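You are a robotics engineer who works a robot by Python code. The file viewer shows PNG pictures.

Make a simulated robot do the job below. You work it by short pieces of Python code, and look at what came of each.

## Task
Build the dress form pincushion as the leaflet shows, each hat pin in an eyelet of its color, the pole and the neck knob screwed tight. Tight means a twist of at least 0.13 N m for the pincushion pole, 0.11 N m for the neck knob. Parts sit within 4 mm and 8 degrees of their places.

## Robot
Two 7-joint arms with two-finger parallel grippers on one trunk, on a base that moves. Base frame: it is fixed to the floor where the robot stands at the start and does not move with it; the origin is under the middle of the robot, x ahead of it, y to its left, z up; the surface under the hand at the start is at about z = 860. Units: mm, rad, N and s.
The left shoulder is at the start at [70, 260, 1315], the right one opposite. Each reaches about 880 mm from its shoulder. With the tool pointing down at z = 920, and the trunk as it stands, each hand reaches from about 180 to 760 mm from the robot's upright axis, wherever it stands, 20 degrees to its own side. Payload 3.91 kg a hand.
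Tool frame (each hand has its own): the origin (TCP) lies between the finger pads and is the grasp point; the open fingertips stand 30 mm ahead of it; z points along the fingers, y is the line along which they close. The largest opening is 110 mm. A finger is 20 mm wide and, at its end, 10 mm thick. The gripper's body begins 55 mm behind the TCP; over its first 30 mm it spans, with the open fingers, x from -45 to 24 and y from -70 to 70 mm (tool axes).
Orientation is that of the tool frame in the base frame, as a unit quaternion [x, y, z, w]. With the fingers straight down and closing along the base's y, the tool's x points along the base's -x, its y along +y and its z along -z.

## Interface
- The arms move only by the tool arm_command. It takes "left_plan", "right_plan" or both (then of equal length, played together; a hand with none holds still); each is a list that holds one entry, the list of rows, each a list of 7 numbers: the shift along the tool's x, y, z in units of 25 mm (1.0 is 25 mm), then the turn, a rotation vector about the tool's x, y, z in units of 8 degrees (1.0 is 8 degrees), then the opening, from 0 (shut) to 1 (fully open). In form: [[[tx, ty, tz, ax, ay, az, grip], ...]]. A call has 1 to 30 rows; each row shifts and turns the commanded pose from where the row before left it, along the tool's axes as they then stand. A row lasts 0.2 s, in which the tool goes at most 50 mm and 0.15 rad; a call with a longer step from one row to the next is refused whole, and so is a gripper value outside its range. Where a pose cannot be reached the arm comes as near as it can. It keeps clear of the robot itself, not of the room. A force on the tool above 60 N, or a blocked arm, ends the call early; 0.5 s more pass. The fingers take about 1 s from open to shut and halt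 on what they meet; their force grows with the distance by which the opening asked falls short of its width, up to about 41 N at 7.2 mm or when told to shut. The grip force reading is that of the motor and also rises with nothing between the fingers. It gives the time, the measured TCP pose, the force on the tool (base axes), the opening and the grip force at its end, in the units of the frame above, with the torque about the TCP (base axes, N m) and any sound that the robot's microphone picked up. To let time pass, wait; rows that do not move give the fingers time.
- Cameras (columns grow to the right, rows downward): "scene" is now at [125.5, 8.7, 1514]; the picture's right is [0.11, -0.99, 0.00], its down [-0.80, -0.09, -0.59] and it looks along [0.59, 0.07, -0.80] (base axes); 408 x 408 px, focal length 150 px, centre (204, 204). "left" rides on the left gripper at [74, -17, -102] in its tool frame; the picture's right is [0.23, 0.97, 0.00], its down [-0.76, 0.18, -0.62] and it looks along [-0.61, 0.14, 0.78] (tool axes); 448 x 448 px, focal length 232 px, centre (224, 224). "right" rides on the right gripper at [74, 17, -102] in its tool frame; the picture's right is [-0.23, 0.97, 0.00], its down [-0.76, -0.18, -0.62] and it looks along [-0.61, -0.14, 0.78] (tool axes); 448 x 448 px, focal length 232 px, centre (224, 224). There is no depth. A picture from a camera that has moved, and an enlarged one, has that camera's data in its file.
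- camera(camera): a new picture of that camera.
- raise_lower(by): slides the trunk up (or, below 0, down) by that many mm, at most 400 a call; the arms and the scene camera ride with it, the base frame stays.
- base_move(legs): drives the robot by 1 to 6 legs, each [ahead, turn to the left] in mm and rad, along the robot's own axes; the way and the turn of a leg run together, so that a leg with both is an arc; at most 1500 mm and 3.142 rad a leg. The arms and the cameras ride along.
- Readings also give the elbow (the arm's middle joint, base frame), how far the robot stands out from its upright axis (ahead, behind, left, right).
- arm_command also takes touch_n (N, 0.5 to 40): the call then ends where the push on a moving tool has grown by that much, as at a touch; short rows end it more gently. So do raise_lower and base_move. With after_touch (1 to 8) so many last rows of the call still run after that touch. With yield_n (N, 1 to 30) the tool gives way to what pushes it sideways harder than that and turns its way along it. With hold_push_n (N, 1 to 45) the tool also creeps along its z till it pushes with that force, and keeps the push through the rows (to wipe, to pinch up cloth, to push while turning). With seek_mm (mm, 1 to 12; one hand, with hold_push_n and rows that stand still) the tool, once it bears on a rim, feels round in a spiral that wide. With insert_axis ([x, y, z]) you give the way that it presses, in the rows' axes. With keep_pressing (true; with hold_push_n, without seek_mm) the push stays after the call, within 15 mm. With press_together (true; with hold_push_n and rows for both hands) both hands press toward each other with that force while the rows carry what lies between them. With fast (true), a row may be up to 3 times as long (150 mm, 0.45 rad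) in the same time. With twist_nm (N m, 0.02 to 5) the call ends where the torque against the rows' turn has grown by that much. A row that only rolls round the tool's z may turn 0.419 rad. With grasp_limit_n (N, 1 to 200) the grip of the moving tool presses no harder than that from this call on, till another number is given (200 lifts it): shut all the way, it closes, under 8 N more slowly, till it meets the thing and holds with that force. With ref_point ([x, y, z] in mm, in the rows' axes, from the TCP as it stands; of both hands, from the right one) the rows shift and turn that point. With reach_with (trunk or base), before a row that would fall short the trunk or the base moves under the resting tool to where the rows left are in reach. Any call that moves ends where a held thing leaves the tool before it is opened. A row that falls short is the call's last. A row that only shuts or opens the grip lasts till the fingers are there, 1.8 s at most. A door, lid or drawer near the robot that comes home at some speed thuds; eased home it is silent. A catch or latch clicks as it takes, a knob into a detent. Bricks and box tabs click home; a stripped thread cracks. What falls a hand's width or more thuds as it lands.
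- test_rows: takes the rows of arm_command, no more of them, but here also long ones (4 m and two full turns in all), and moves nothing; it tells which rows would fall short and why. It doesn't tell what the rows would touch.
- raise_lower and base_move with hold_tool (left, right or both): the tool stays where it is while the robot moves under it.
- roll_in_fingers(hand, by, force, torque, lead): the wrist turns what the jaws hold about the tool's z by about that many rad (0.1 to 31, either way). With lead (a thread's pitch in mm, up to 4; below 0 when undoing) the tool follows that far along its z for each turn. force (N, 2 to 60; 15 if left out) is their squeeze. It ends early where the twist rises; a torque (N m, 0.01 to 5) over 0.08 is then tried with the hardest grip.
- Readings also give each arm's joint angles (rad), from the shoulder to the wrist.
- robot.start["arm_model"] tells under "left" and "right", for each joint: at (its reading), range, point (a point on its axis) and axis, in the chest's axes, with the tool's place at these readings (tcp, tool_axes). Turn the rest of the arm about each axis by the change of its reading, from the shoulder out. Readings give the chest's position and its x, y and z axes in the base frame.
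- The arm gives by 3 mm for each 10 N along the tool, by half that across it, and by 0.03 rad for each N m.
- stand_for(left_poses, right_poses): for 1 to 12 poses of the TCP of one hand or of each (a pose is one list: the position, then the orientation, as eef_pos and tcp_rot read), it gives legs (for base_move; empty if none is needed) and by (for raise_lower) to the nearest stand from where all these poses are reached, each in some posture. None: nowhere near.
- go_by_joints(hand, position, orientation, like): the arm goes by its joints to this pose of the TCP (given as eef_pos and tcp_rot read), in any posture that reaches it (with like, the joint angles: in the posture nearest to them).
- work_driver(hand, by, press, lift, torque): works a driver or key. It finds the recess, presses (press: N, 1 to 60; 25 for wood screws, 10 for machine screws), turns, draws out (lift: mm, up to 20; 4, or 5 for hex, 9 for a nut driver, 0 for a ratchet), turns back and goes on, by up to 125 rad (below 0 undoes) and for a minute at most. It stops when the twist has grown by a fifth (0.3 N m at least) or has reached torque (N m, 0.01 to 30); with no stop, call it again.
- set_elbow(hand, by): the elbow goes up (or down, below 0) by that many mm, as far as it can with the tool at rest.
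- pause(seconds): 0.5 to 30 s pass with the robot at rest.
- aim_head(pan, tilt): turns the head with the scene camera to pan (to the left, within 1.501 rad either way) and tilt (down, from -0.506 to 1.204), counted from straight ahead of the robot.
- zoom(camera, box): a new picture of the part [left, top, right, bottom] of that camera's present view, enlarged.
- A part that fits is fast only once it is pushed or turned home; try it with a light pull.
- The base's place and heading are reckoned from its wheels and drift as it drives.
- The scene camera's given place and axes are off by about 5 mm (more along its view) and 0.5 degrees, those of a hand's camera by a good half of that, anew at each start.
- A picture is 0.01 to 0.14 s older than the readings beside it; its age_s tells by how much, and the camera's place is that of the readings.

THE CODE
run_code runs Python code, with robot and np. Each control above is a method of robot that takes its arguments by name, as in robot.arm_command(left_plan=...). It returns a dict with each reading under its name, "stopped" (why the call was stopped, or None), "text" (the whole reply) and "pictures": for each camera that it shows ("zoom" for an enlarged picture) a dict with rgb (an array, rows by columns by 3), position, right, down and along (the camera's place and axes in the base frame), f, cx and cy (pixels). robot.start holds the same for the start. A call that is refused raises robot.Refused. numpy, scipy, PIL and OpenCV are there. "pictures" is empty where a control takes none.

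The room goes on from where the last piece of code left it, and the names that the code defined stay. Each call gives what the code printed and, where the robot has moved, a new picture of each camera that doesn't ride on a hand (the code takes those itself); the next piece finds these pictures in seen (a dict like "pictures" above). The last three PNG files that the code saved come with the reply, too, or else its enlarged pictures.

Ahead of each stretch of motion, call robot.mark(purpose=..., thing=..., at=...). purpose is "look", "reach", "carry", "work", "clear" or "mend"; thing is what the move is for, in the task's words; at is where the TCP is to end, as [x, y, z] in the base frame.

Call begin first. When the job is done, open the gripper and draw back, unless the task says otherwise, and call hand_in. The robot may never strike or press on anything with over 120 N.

Request:
begin()

```text
The code runs in /workdir/runs/start0.
time: 0.0
left_eef_pos: [341.9, 442.9, 1138.7]
left_tcp_rot: [-0.001, 1.0, 0.0, 0.0]
left_ft_force: [-0.1, -1.0, -0.5]
left_moment: [0.0, 0.01, 0.01]
left_opening: 109.9
left_grasp_force: 0.1
left_joint angles: [-0.332, 2.152, 0.208, 2.358, -1.056, 0.258, 2.587]
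left_elbow: [168.0, 572.3, 1507.7]
right_eef_pos: [456.6, 19.4, 1111.7]
right_tcp_rot: [-0.001, 1.0, 0.0, 0.0]
right_ft_force: [0.5, -0.3, 1.0]
right_moment: [-0.03, 0.03, -0.02]
right_opening: 110.1
right_grasp_force: 0.1
right_joint angles: [1.911, -0.047, -1.81, 1.714, -1.269, 0.3, -2.948]
right_elbow: [427.9, -211.6, 1431.2]
trunk travel left (down, up): [-825.0, 115.0]
robot x, y, heading: [2.3, -0.6, 0.004]
stands out: [501.0, 284.0, 657.0, 323.0]
chest position: [-0.8, 0.0, 1315.8]
chest axes: [[1.0, 0.0, -0.0001], [0.0, 1.0, -0.0002], [0.0001, 0.0002, 1.0]]
head pan, tilt: [0.11, 0.934]
at 0 s; pictures: scene
```

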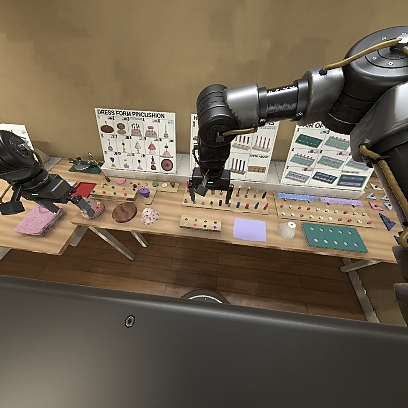

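```python
from PIL import Image
def save(p,name,scale=1):
    im=Image.fromarray(p['rgb'])
    if scale!=1: im=im.resize((int(im.width*scale),int(im.height*scale)),Image.LANCZOS)
    im.save(name)
print(robot.start.keys())
print(robot.start['arm_model'])
z=robot.zoom(camera='scene',box=[90,100,185,180]); print(z['text']); print(z['pictures'].keys())
p=z['pictures']['zoom']; print({k:v for k,v in p.items() if k!='rgb'},p['rgb'].shape)
save(p,'a.png',2)
z=robot.zoom(camera='scene',box=[65,145,185,240]); save(z['pictures']['zoom'],'b.png',2)
z=robot.camera(camera='left'); save(z['pictures']['left'],'c.png',2)
```

```text
dict_keys(['stopped', 'text', 'time', 'left_eef_pos', 'left_tcp_rot', 'left_ft_force', 'left_moment', 'left_opening', 'left_grasp_force', 'left_joint angles', 'left_elbow', 'right_eef_pos', 'right_tcp_rot', 'right_ft_force', 'right_moment', 'right_opening', 'right_grasp_force', 'right_joint angles', 'right_elbow', 'trunk travel left (down, up)', 'robot x, y, heading', 'stands out', 'chest position', 'chest axes', 'head pan, tilt', 'pictures', 'arm_model'])
{'left': {'at': [-0.33091, 2.15129, 0.20822, 2.35811, -1.05523, 0.25918, 2.5864], 'range': [[-1.15192, 2.96706], [-0.40143, 2.56563], [-2.56563, 2.56563], [0.03491, 2.51327], [-1.46608, 1.46608], [-2.00713, 2.00713], [-3.00197, 3.00197]], 'point': [[69.8, 187.5, 0.1], [69.8, 259.8, 0.1], [90.0, 354.8, 59.0], [167.6, 572.7, 191.7], [324.6, 432.5, 89.1], [341.5, 443.0, 14.1], [341.5, 443.0, -40.9]], 'axis': [[0.0, -1.0, -0.0002], [0.9458, 0.0001, -0.3248], [-0.1781, -0.8361, -0.5188], [-0.0703, 0.5367, -0.8408], [-0.8211, -0.5098, -0.2568], [-0.5275, 0.8496, 0.0], [-0.0005, -0.0002, 1.0]], 'slides': [False, False, False, False, False, False, False], 'tcp': [341.6, 443.0, -175.9], 'tool_axes': [[-1.0, -0.0005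, -0.0005], [-0.0005, 1.0, 0.0002], [0.0005, 0.0002, -1.0]]}, 'right': {'at': [1.91114, -0.0466, -1.81043, 1.71391, -1.26903, 0.30037, -2.94734], 'range': [[-1.15192, 2.96706], [-0.40143, 2.56563], [-2.56563, 2.56563], [0.03491, 2.51327], [-1.46608, 1.46608], [-2.00713, 2.00713], [-3.00197, 3.00197]], 'point': [[69.8, -188.1, 0.0], [69.8, -260.5, 0.0], [176.7, -255.2, 37.9], [427.2, -212.8, 118.8], [433.5, 14.3, 62.2], [456.0, 18.8, -11.9], [456.1, 18.8, -66.9]], 'axis': [[0.0, -1.0, -0.0002], [0.3339, 0.0002, -0.9426], [0.9416, 0.0465, 0.3335], [-0.3348, 0.2368, 0.9121], [0.9372, 0.1844, 0.2961], [-0.1932, 0.9812, 0.0003], [0.0001, 0.0003, -1.0]], 'slides': [False, False, False, False, False, False, False], 'tcp': [456.1, 18.8, -201.9], 'tool_axes': [[-1.0, -0.0002, -0.0001], [-0.0002, 1.0, 0.0003], [0.0001, 0.0003, -1.0]]}}
4.30 times; it has an f, cx and cy of its own
dict_keys(['zoom'])
{'position': array([ 125.5,    8.7, 1514. ]), 'right': array([ 1.103e-01, -9.939e-01,  2.000e-04]), 'down': array([-0.7993, -0.0888, -0.5944]), 'along': array([ 0.5907,  0.0654, -0.8042]), 'f': 643.0, 'cx': 489.6, 'cy': 478.9, 'age_s': 0.026} (408, 408, 3)
at 0 s; pictures: a.png, b.png, c.png
```

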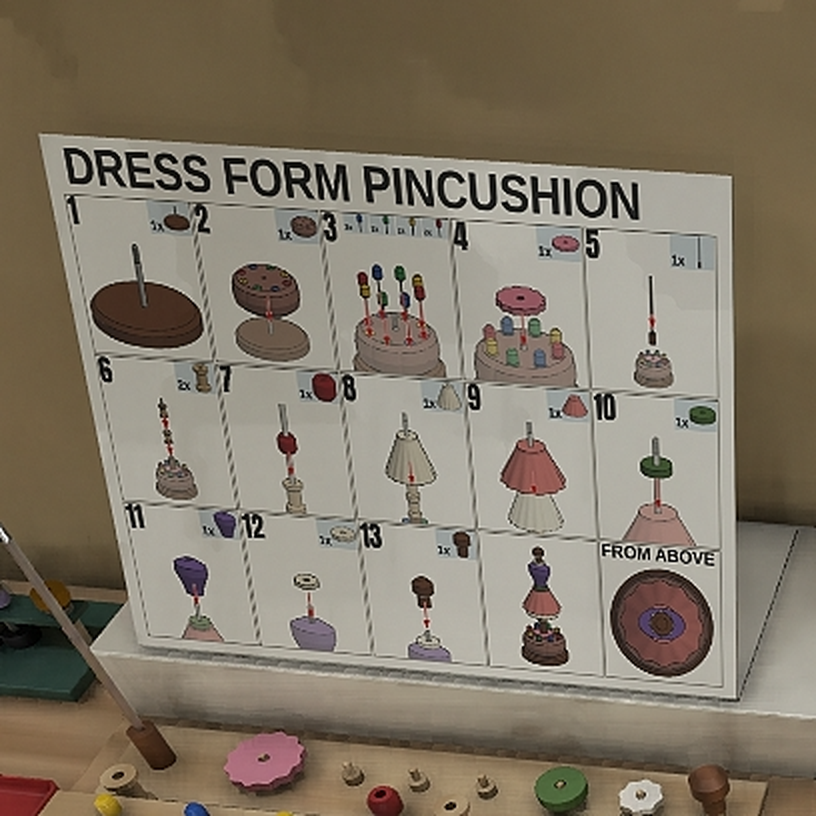

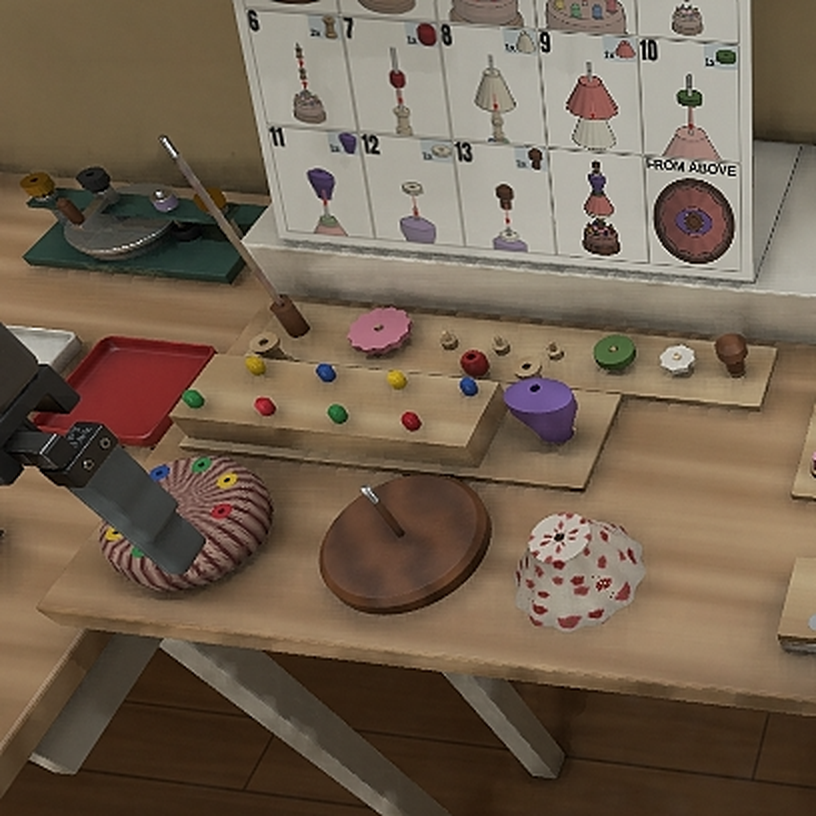

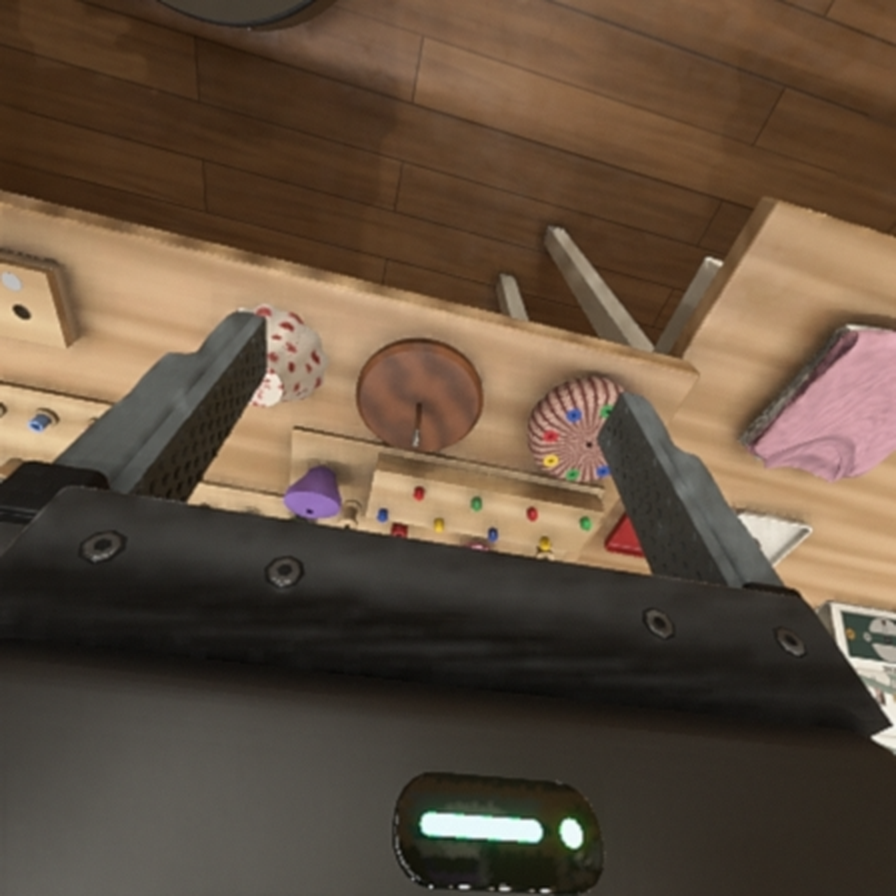

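```python
def zm(cam,box,name,scale=2):
    z=robot.zoom(camera=cam,box=box); p=z['pictures']['zoom']; save(p,name,scale); return p
p=zm('scene',[94,118,142,166],'a.png',2.5)
p=zm('scene',[130,122,178,170],'b.png',2.5)
p=zm('scene',[100,140,148,188],'c.png',2.5)
```

```text
at 0 s; pictures: a.png, b.png, c.png
```

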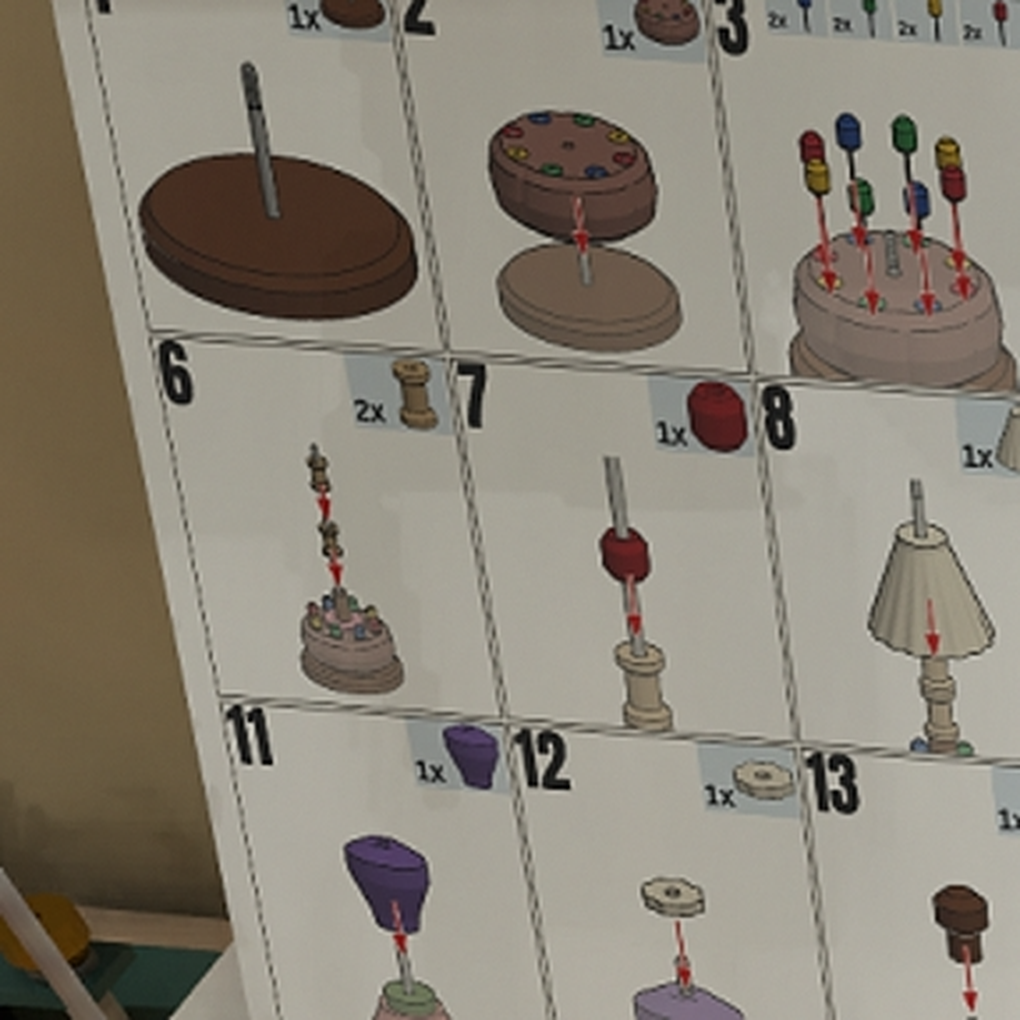

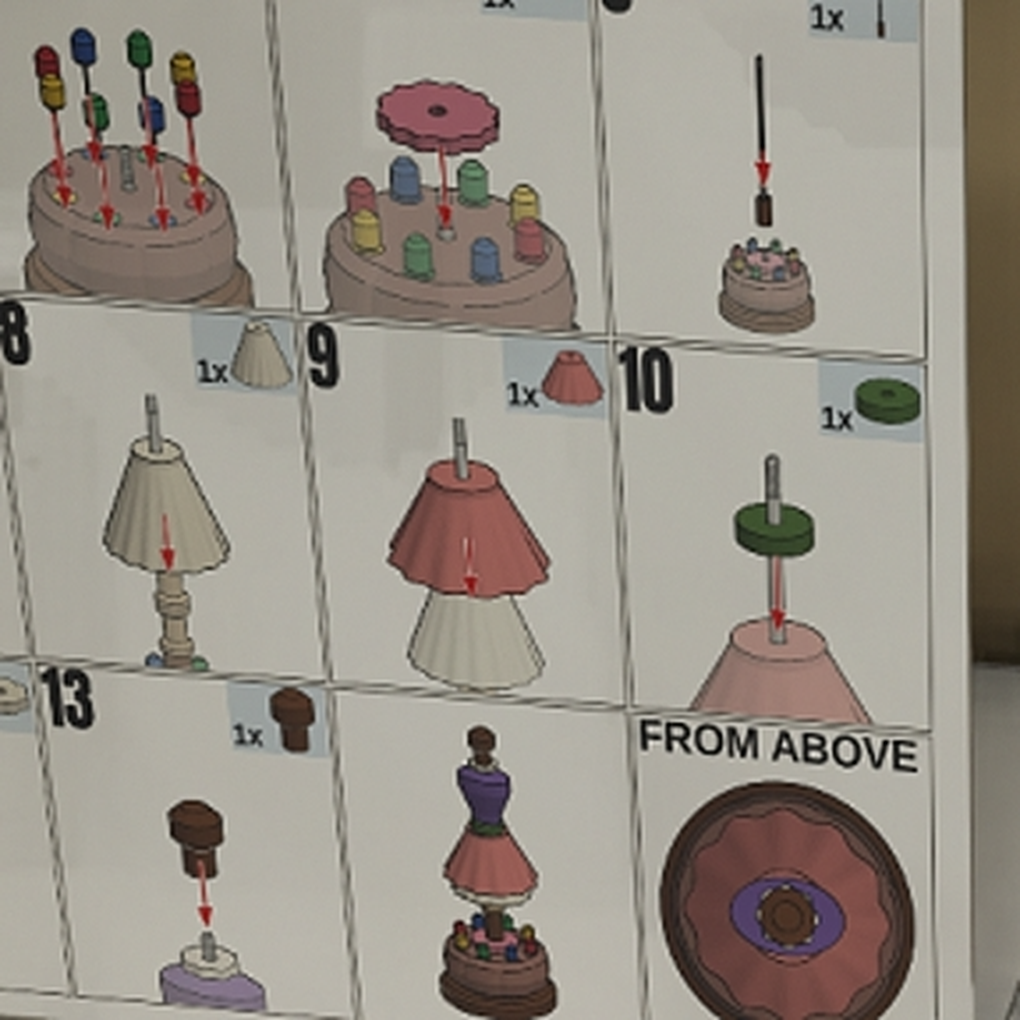

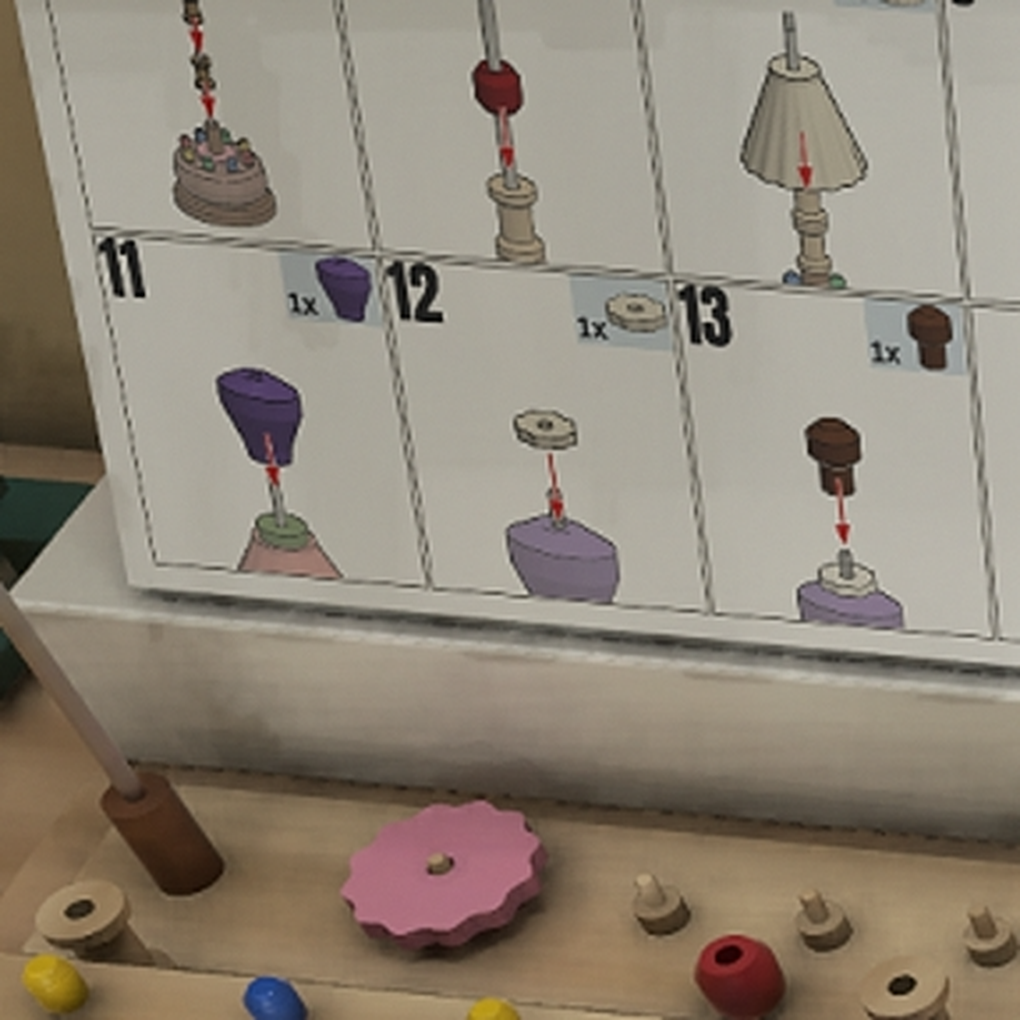

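```python
p=zm('scene',[70,165,130,225],'a.png',2.5)
p=zm('scene',[120,170,180,230],'b.png',2.5)
p=zm('scene',[0,120,136,256],'c.png',2.5)
```

```text
at 0 s; pictures: a.png, b.png, c.png
```

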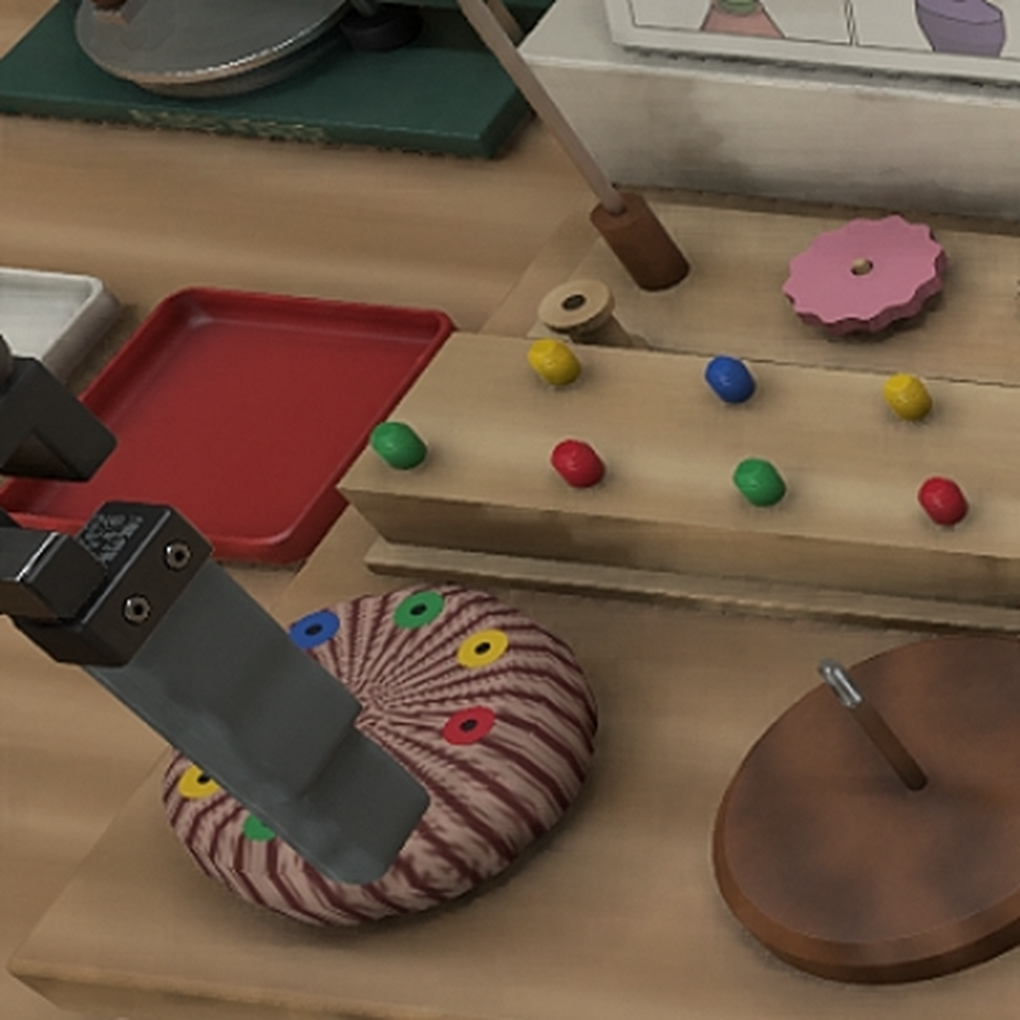

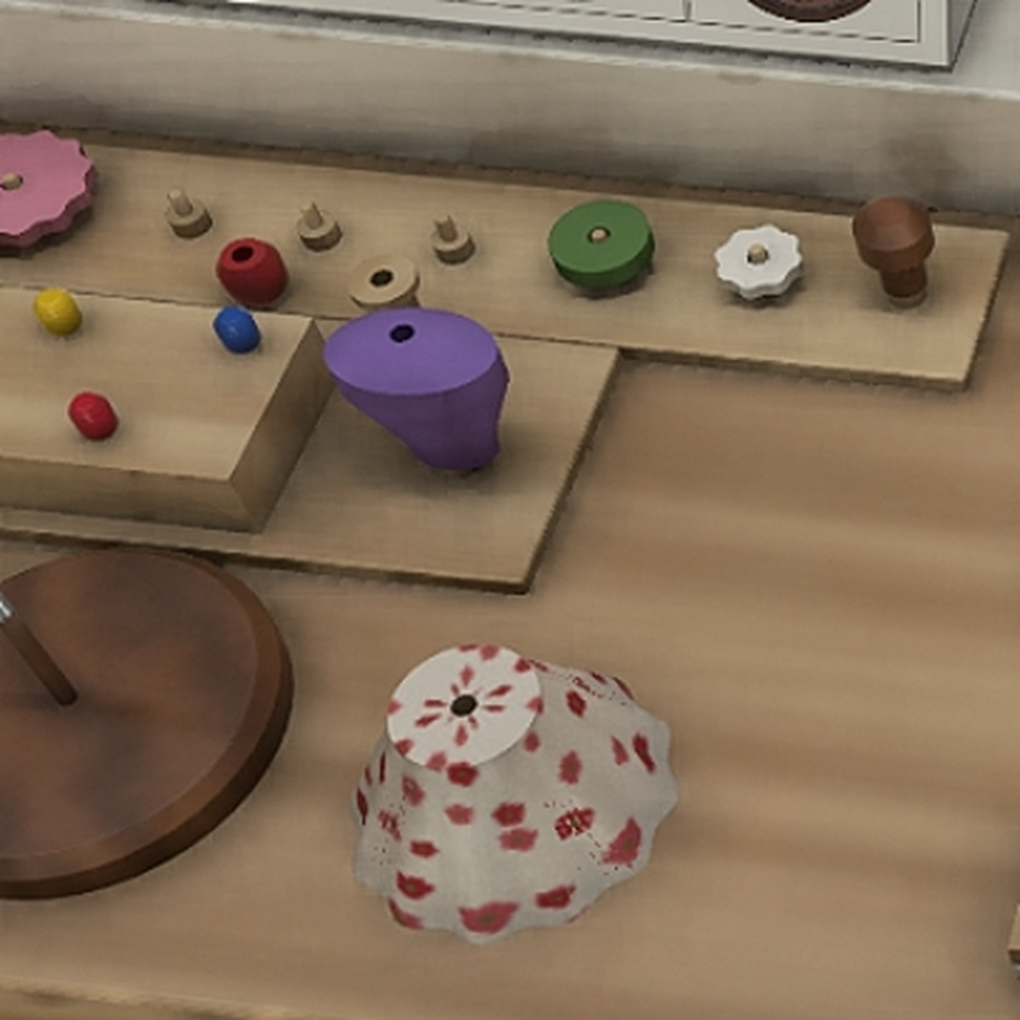

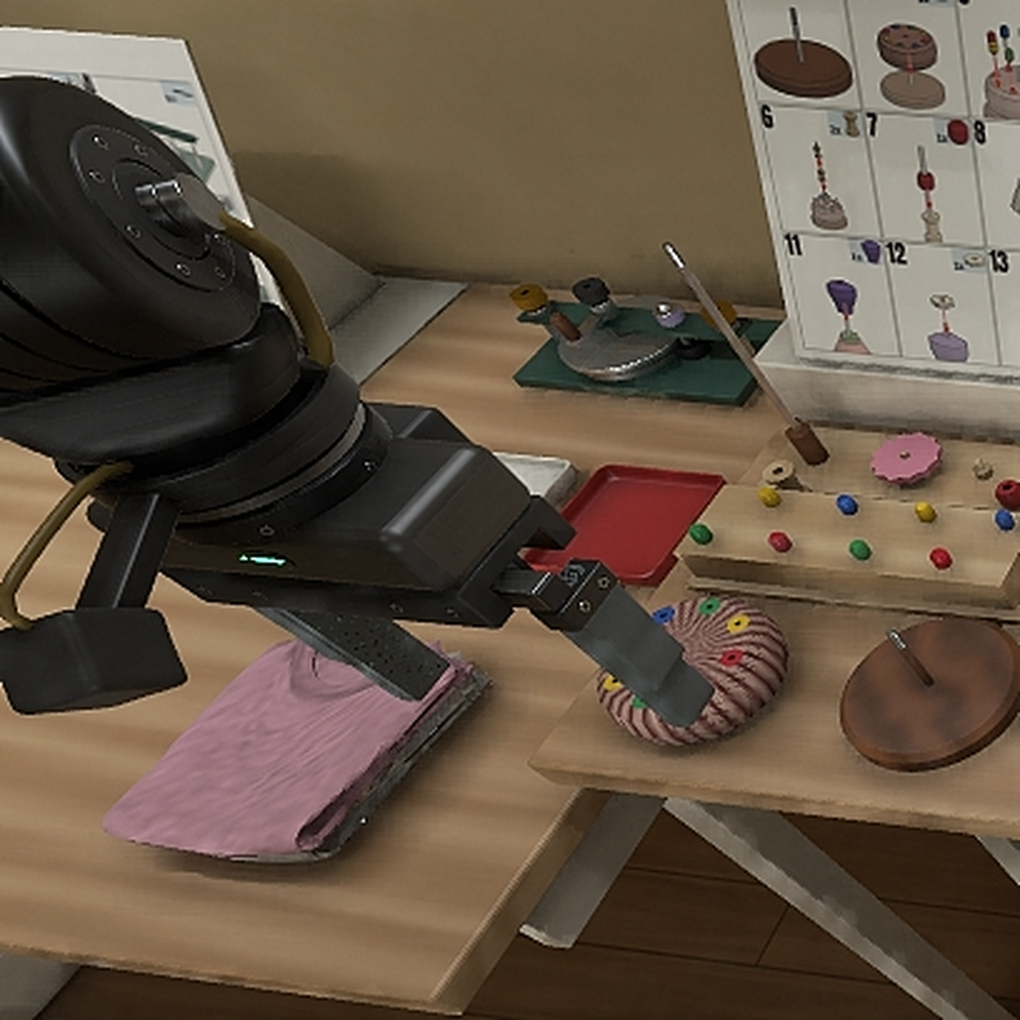

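```python
p=zm('scene',[170,140,290,260],'a.png',2.5)
p=zm('scene',[270,130,408,268],'b.png',2.5)
z=robot.camera(camera='right'); save(z['pictures']['right'],'c.png',2)
```

```text
at 0 s; pictures: a.png, b.png, c.png
```

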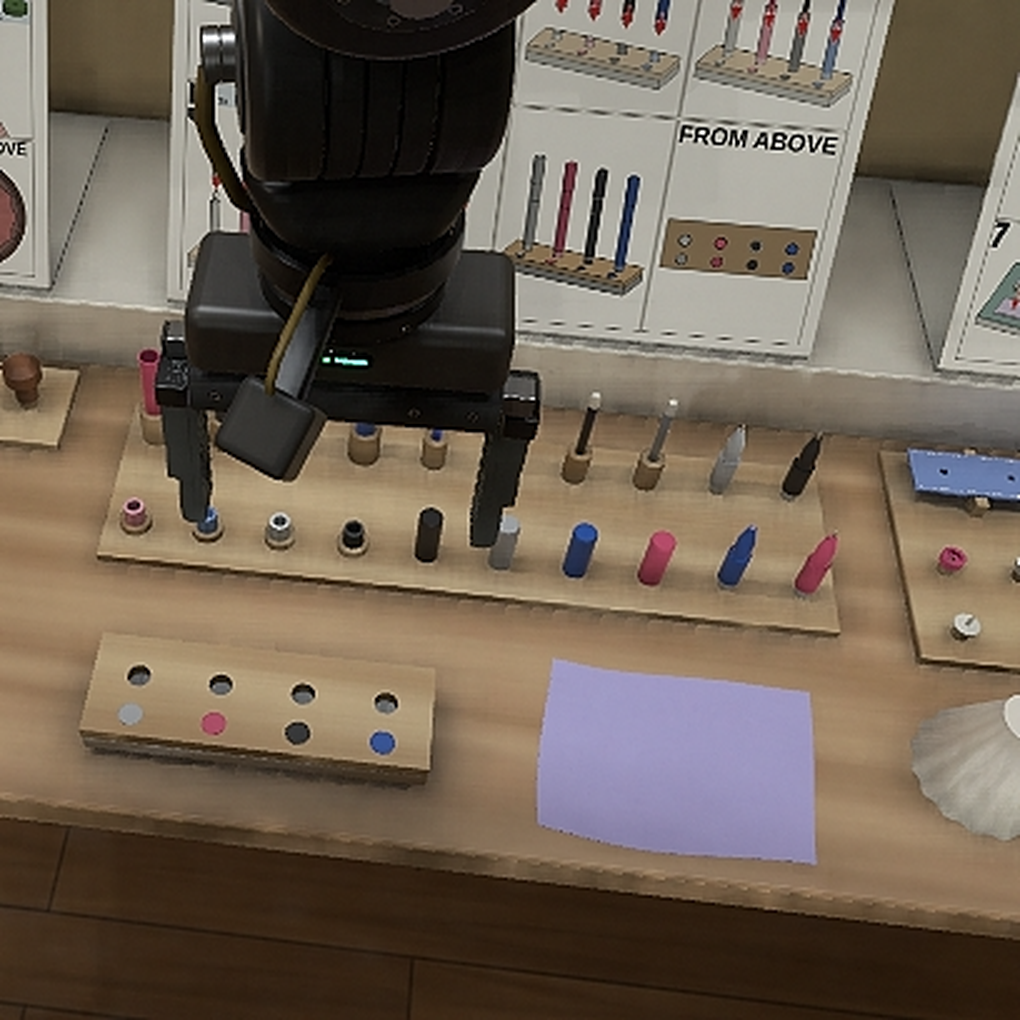

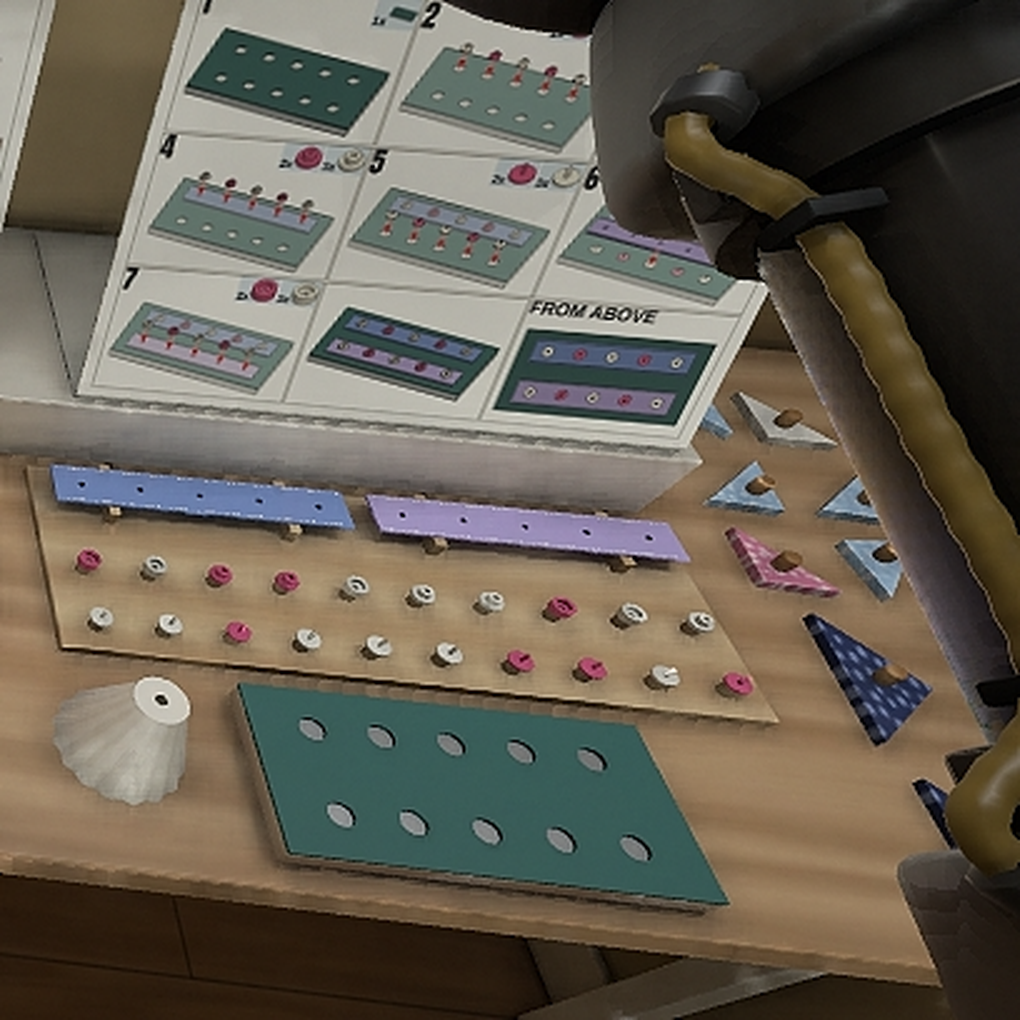

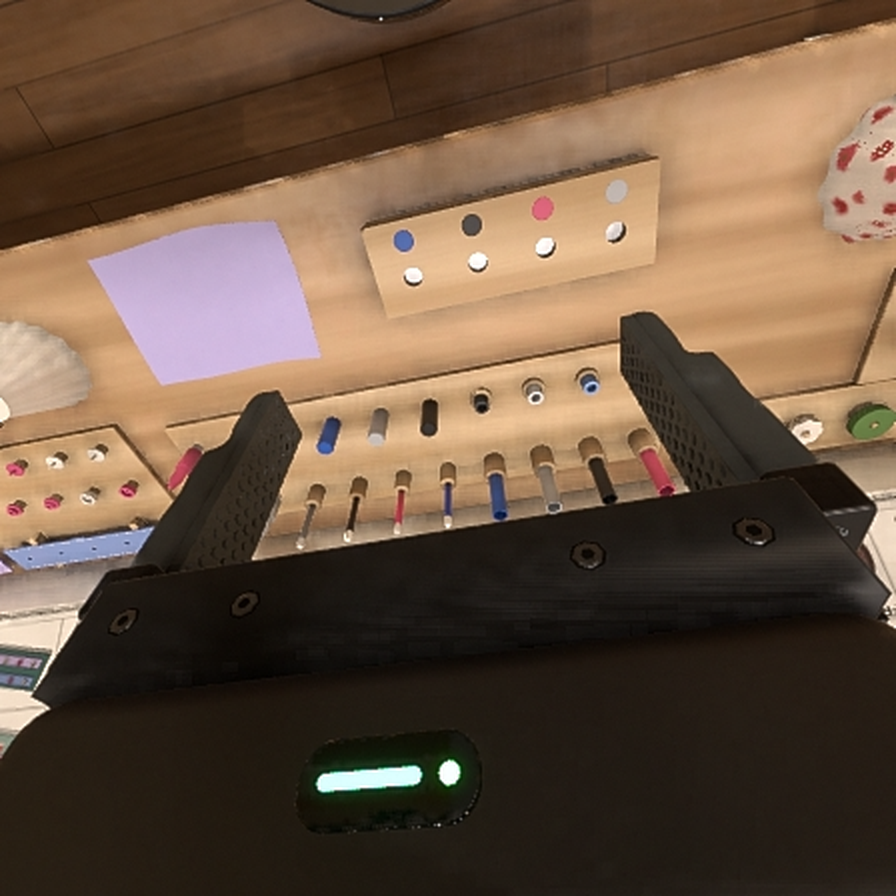

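```python
import time, cv2
from scipy.spatial.transform import Rotation as Rot
from PIL import ImageDraw
np.set_printoptions(precision=2,suppress=True,linewidth=160)
PIC={}
def shot(cam,box=None,name='a.png',size=1000,key=None,grid=True):
    if box is None:
        p=robot.camera(camera=cam)['pictures'][cam]
    else:
        p=robot.zoom(camera=cam,box=[float(b) for b in box])['pictures']['zoom']
    p=dict(p); h,w=p['rgb'].shape[:2]; s=size/max(h,w)
    im=Image.fromarray(p['rgb']).resize((int(round(w*s)),int(round(h*s))),Image.BICUBIC)
    q=dict(p); q['rgb']=np.array(im); q['f']=p['f']*s; q['cx']=p['cx']*s; q['cy']=p['cy']*s
    PIC[key or name]=q
    if name: im.save(name)
    return q
def ray(p,u,v):
    d=np.array(p['along'])+np.array(p['right'])*(u-p['cx'])/p['f']+np.array(p['down'])*(v-p['cy'])/p['f']
    return np.array(p['position'],float),d/np.linalg.norm(d)
def onz(p,u,v,z):
    o,d=ray(p,u,v); return o+d*(z-o[2])/d[2]
def proj(p,X):
    d=np.array(X,float)-np.array(p['position']); zz=d@np.array(p['along'])
    return np.stack([p['cx']+p['f']*(d@np.array(p['right']))/zz,p['cy']+p['f']*(d@np.array(p['down']))/zz],-1)
def tri(*obs):
    A=np.zeros((3,3));b=np.zeros(3);rs=[]
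    for p,u,v in obs:
        o,d=ray(p,u,v);M=np.eye(3)-np.outer(d,d);A+=M;b+=M@o;rs.append((o,M))
    X=np.linalg.solve(A,b); return X,[round(float(np.linalg.norm(M@(X-o))),1) for o,M in rs]
shot('left',[130,140,330,340],'a.png',key='L0')
shot('scene',[75,150,175,250],'b.png',key='S0')
shot('left',[250,175,330,255],'c.png',key='L0c')
print({k:v for k,v in PIC['L0'].items() if k!='rgb'})
```

```text
{'position': array([ 268.1,  426. , 1242.3]), 'right': array([-0.23,  0.97,  0.  ]), 'down': array([0.76, 0.18, 0.62]), 'along': array([ 0.61,  0.14, -0.78]), 'f': 1158.482142857143, 'cx': 470.0892857142857, 'cy': 420.0892857142857, 'age_s': 0.043}
at 0 s; pictures: a.png, b.png, c.png
```

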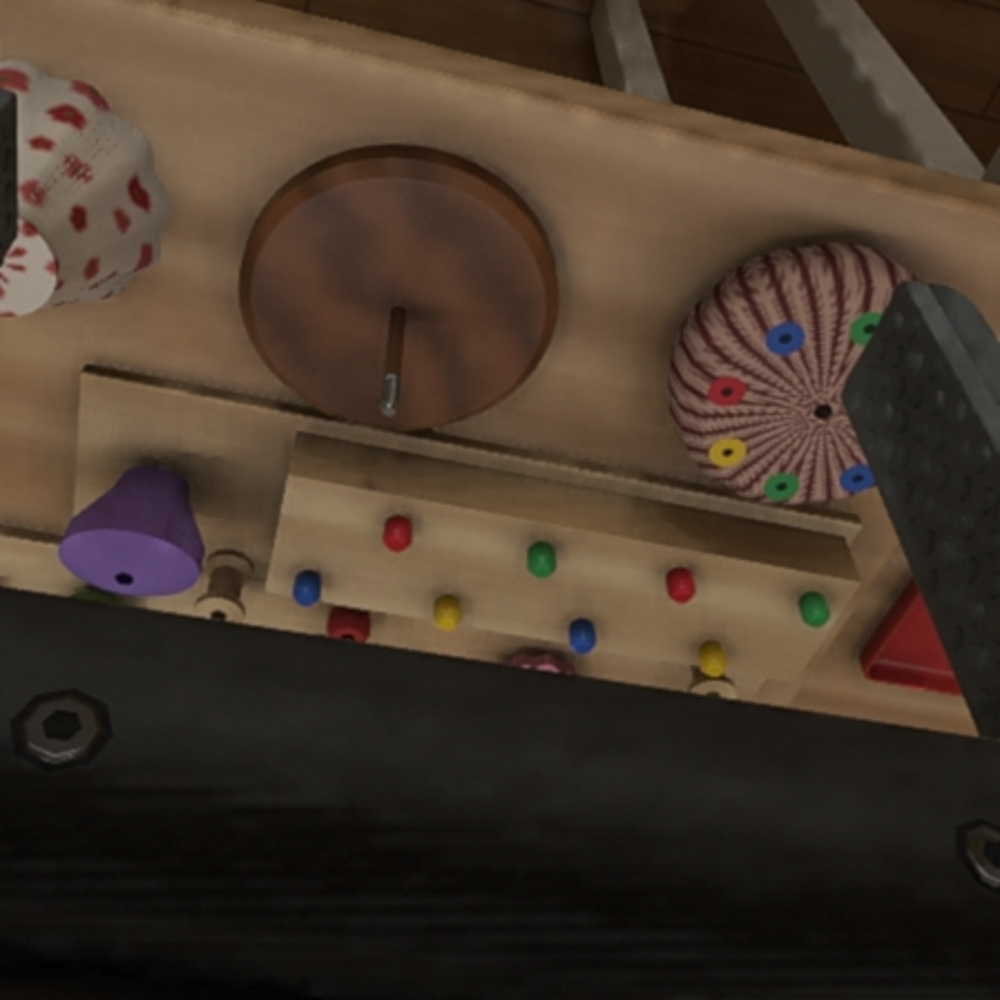

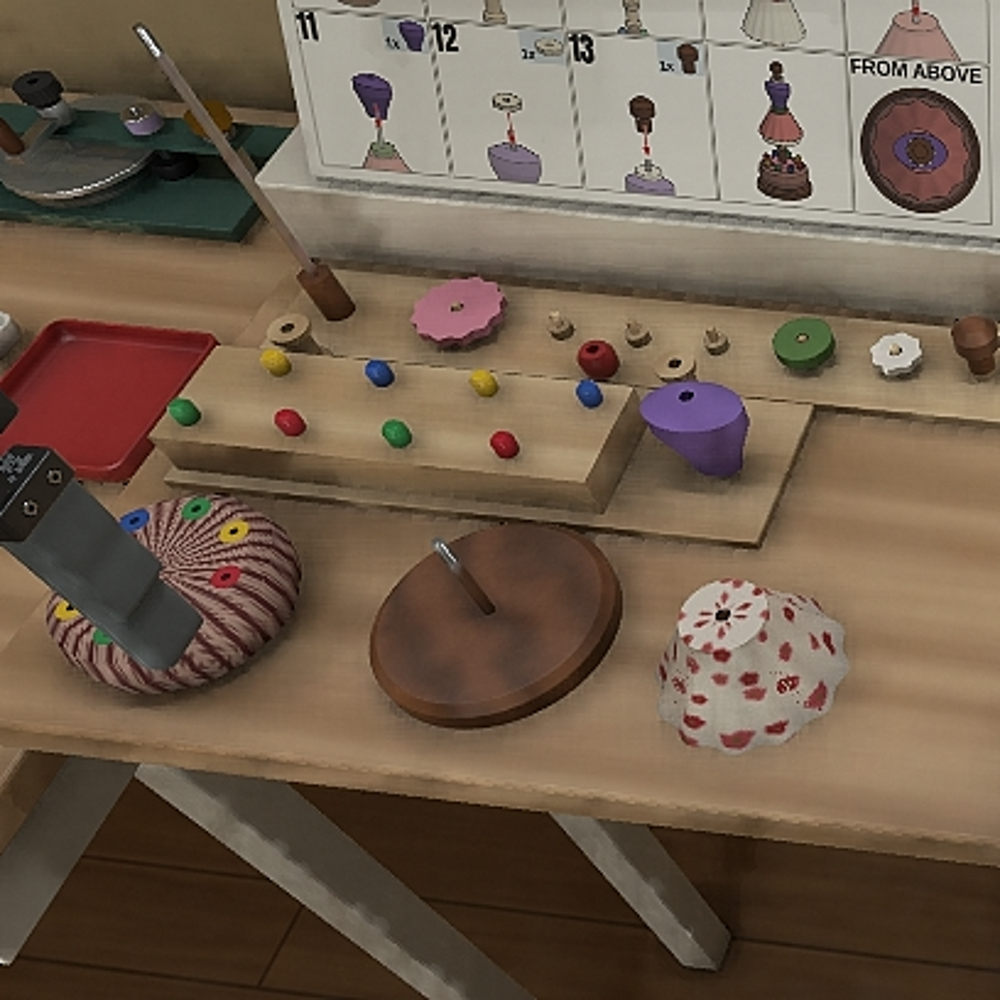

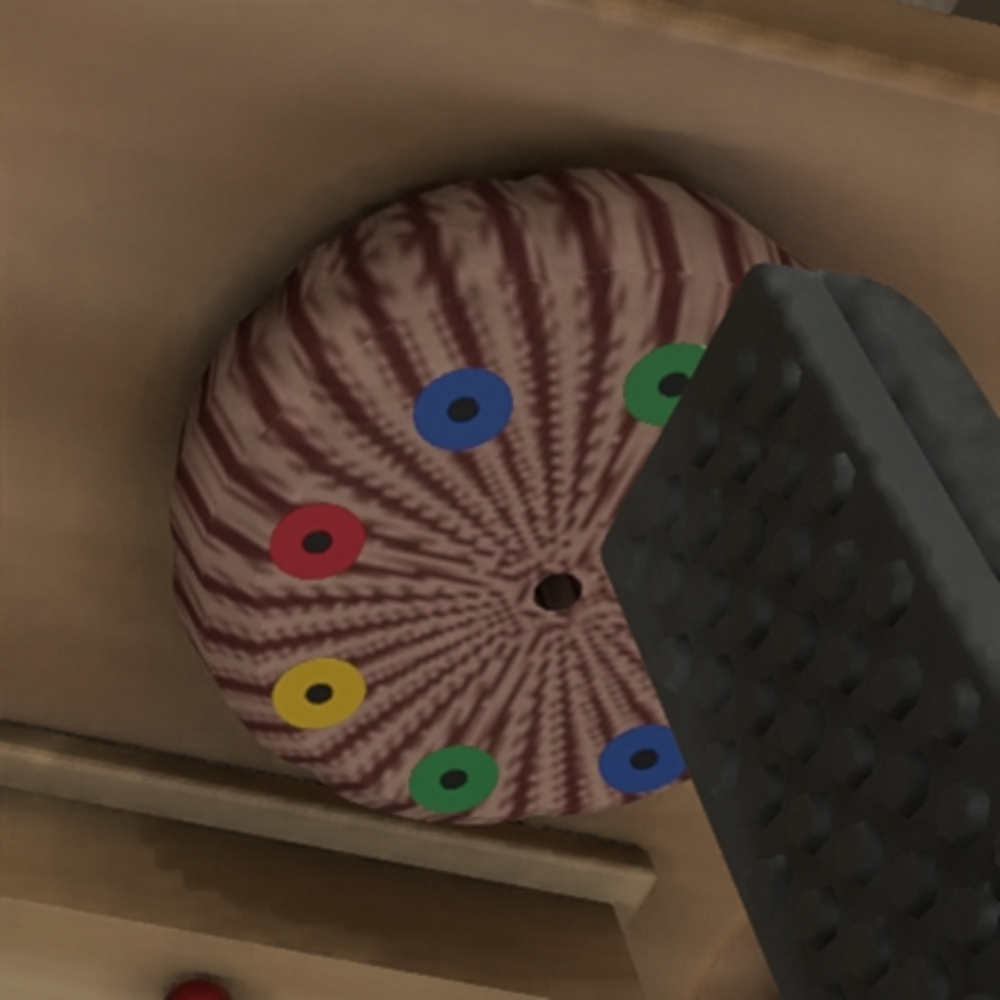

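```python
L,S=PIC['L0'],PIC['S0']
pts={'stud_tip':((388,411),(439,543)),'stud_foot':((398,312),(489,609)),
'e_red':((727,391),(226,577)),'e_yel':((727,453),(233,531)),'e_grn':((781,487),(196,509)),'e_blu':((857,479),(134,521)),
'pR1':((398,533),(504,444)),'pG1':((541,559),(397,433)),'pR2':((680,584),(289,422)),'pG2':((814,609),(184,411)),
'pB1':((307,588),(589,393)),'pY1':((447,612),(484,382)),'pB2':((582,635),(379,373)),'pY2':((712,658),(275,362)),
'bod_hole':((124,578),(686,396)),'spool1':((218,616),(674,363)),'spool2':((712,696),(288,328)),'bead':((347,638),(595,347)),
'board_c':((85,371),(759,541)),'board_c2':((860,522),(165,479)),'blk_c':((289,474),(587,480)),'blk_c2':((859,580),(149,436)),'blk_c3':((265,591),(636,385))}
M0={}
for k,(a,b) in pts.items():
    X,r=tri((L,*a),(S,*b)); M0[k]=X; print(k,X,r)
```

```text
stud_tip [497.78 453.25 946.76] [1.4, 1.4]
stud_foot [497.42 453.75 890.2 ] [0.7, 0.7]
e_red [485.91 570.65 916.49] [0.9, 0.9]
e_yel [511.31 579.99 918.64] [0.8, 0.8]
e_grn [522.13 605.5  918.93] [0.8, 0.8]
e_blu [510.34 630.1  920.95] [0.9, 0.9]
pR1 [581.43 471.33 916.34] [0.3, 0.3]
pG1 [581.33 529.   917.67] [0.2, 0.2]
pR2 [580.11 586.29 920.2 ] [0.0, 0.0]
pG2 [580.29 643.73 921.48] [0.0, 0.0]
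pB1 [620.84 441.31 915.95] [0.2, 0.2]
pY1 [621.35 499.8  916.71] [0.0, 0.0]
pB2 [620.02 557.45 918.58] [0.2, 0.2]
pY2 [619.16 614.5  921.03] [0.1, 0.1]
bod_hole [603.65 373.01 941.14] [0.3, 0.3]
spool1 [651.81 407.39 910.73] [0.4, 0.4]
spool2 [649.85 627.06 914.91] [0.2, 0.2]
bead [669.52 464.41 897.49] [0.3, 0.3]
board_c [563.57 340.79 874.45] [0.1, 0.1]
board_c2 [559.57 664.16 886.93] [0.2, 0.2]
blk_c [570.32 425.93 906.03] [0.1, 0.1]
blk_c2 [566.25 658.74 915.38] [0.2, 0.2]
blk_c3 [637.11 424.89 906.42] [0.1, 0.1]
at 0 s; pictures: none, as the robot has not moved
```

```python
Lf=shot('left',None,'a.png',size=896,key='Lf')
Sf=shot('scene',None,'b.png',size=1224,key='Sf')
Rf=shot('right',None,None,size=896,key='Rf')
print('base front',onz(Lf,240,28,200),onz(Lf,240,28,300),onz(Lf,240,28,100))
print('base front R',onz(Rf,380,20,200),onz(Rf,380,20,300),onz(Rf,380,20,100))
print(tri((Lf,240,28),(Rf,380,20)))
print('leg feet',onz(Lf,553,230,0),onz(Lf,505,277,0),onz(Lf,712,262,0))
print('scene leg',onz(S,720,960,0))
print('table corner',onz(Lf,698,372,860),'left table corner',onz(Lf,770,199,860),onz(Lf,770,199,760),onz(Lf,0,190,860))
for k,(u,v,z) in {'pole foot':(335,308,870),'rosette':(458,307,882),'belt':(803,338,884),'collar':(896,353,882),'knob':(975,330,905),'skirt':(723,615,920),'leaflet bl':(315,178,920),'shelf corner':(255,182,920)}.items():
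    print(k,onz(S,u,v,z))
o,d=ray(S,139,27); pf=onz(S,335,308,870)
t=((pf[:2]-o[:2])@d[:2])/(d[:2]@d[:2]); print('pole top',o+t*d)
print('petticoat',onz(Sf,292*3,224.7*3,930))
```

```text
base front [282.68  73.76 200.  ] [281.28 107.55 300.  ] [284.07  39.97 100.  ]
base front R [283.93 -54.23 200.  ] [293.65 -45.39 300.  ] [274.21 -63.07 100.  ]
(array([ 265.76,  -81.38, -225.74]), [25.3, 25.3])
leg feet [494.37 749.63   0.  ] [632.47 668.32   0.  ] [ 472.38 1180.21    0.  ]
scene leg [631.42 661.71   0.  ]
table corner [422.67 702.56 860.  ] left table corner [280.91 673.91 860.  ] [284.26 738.75 760.  ] [404.76 122.59 860.  ]
pole foot [707.95 653.42 870.  ]
rosette [705.95 569.34 882.  ]
belt [702.03 357.25 884.  ]
collar [698.15 301.3  882.  ]
knob [699.59 251.08 905.  ]
skirt [487.9  320.12 920.  ]
leaflet bl [765.76 668.69 920.  ]
shelf corner [758.34 702.61 920.  ]
pole top [ 709.17  652.31 1064.33]
petticoat [ 484.63 -341.29  930.  ]
at 0 s; pictures: a.png, b.png
```

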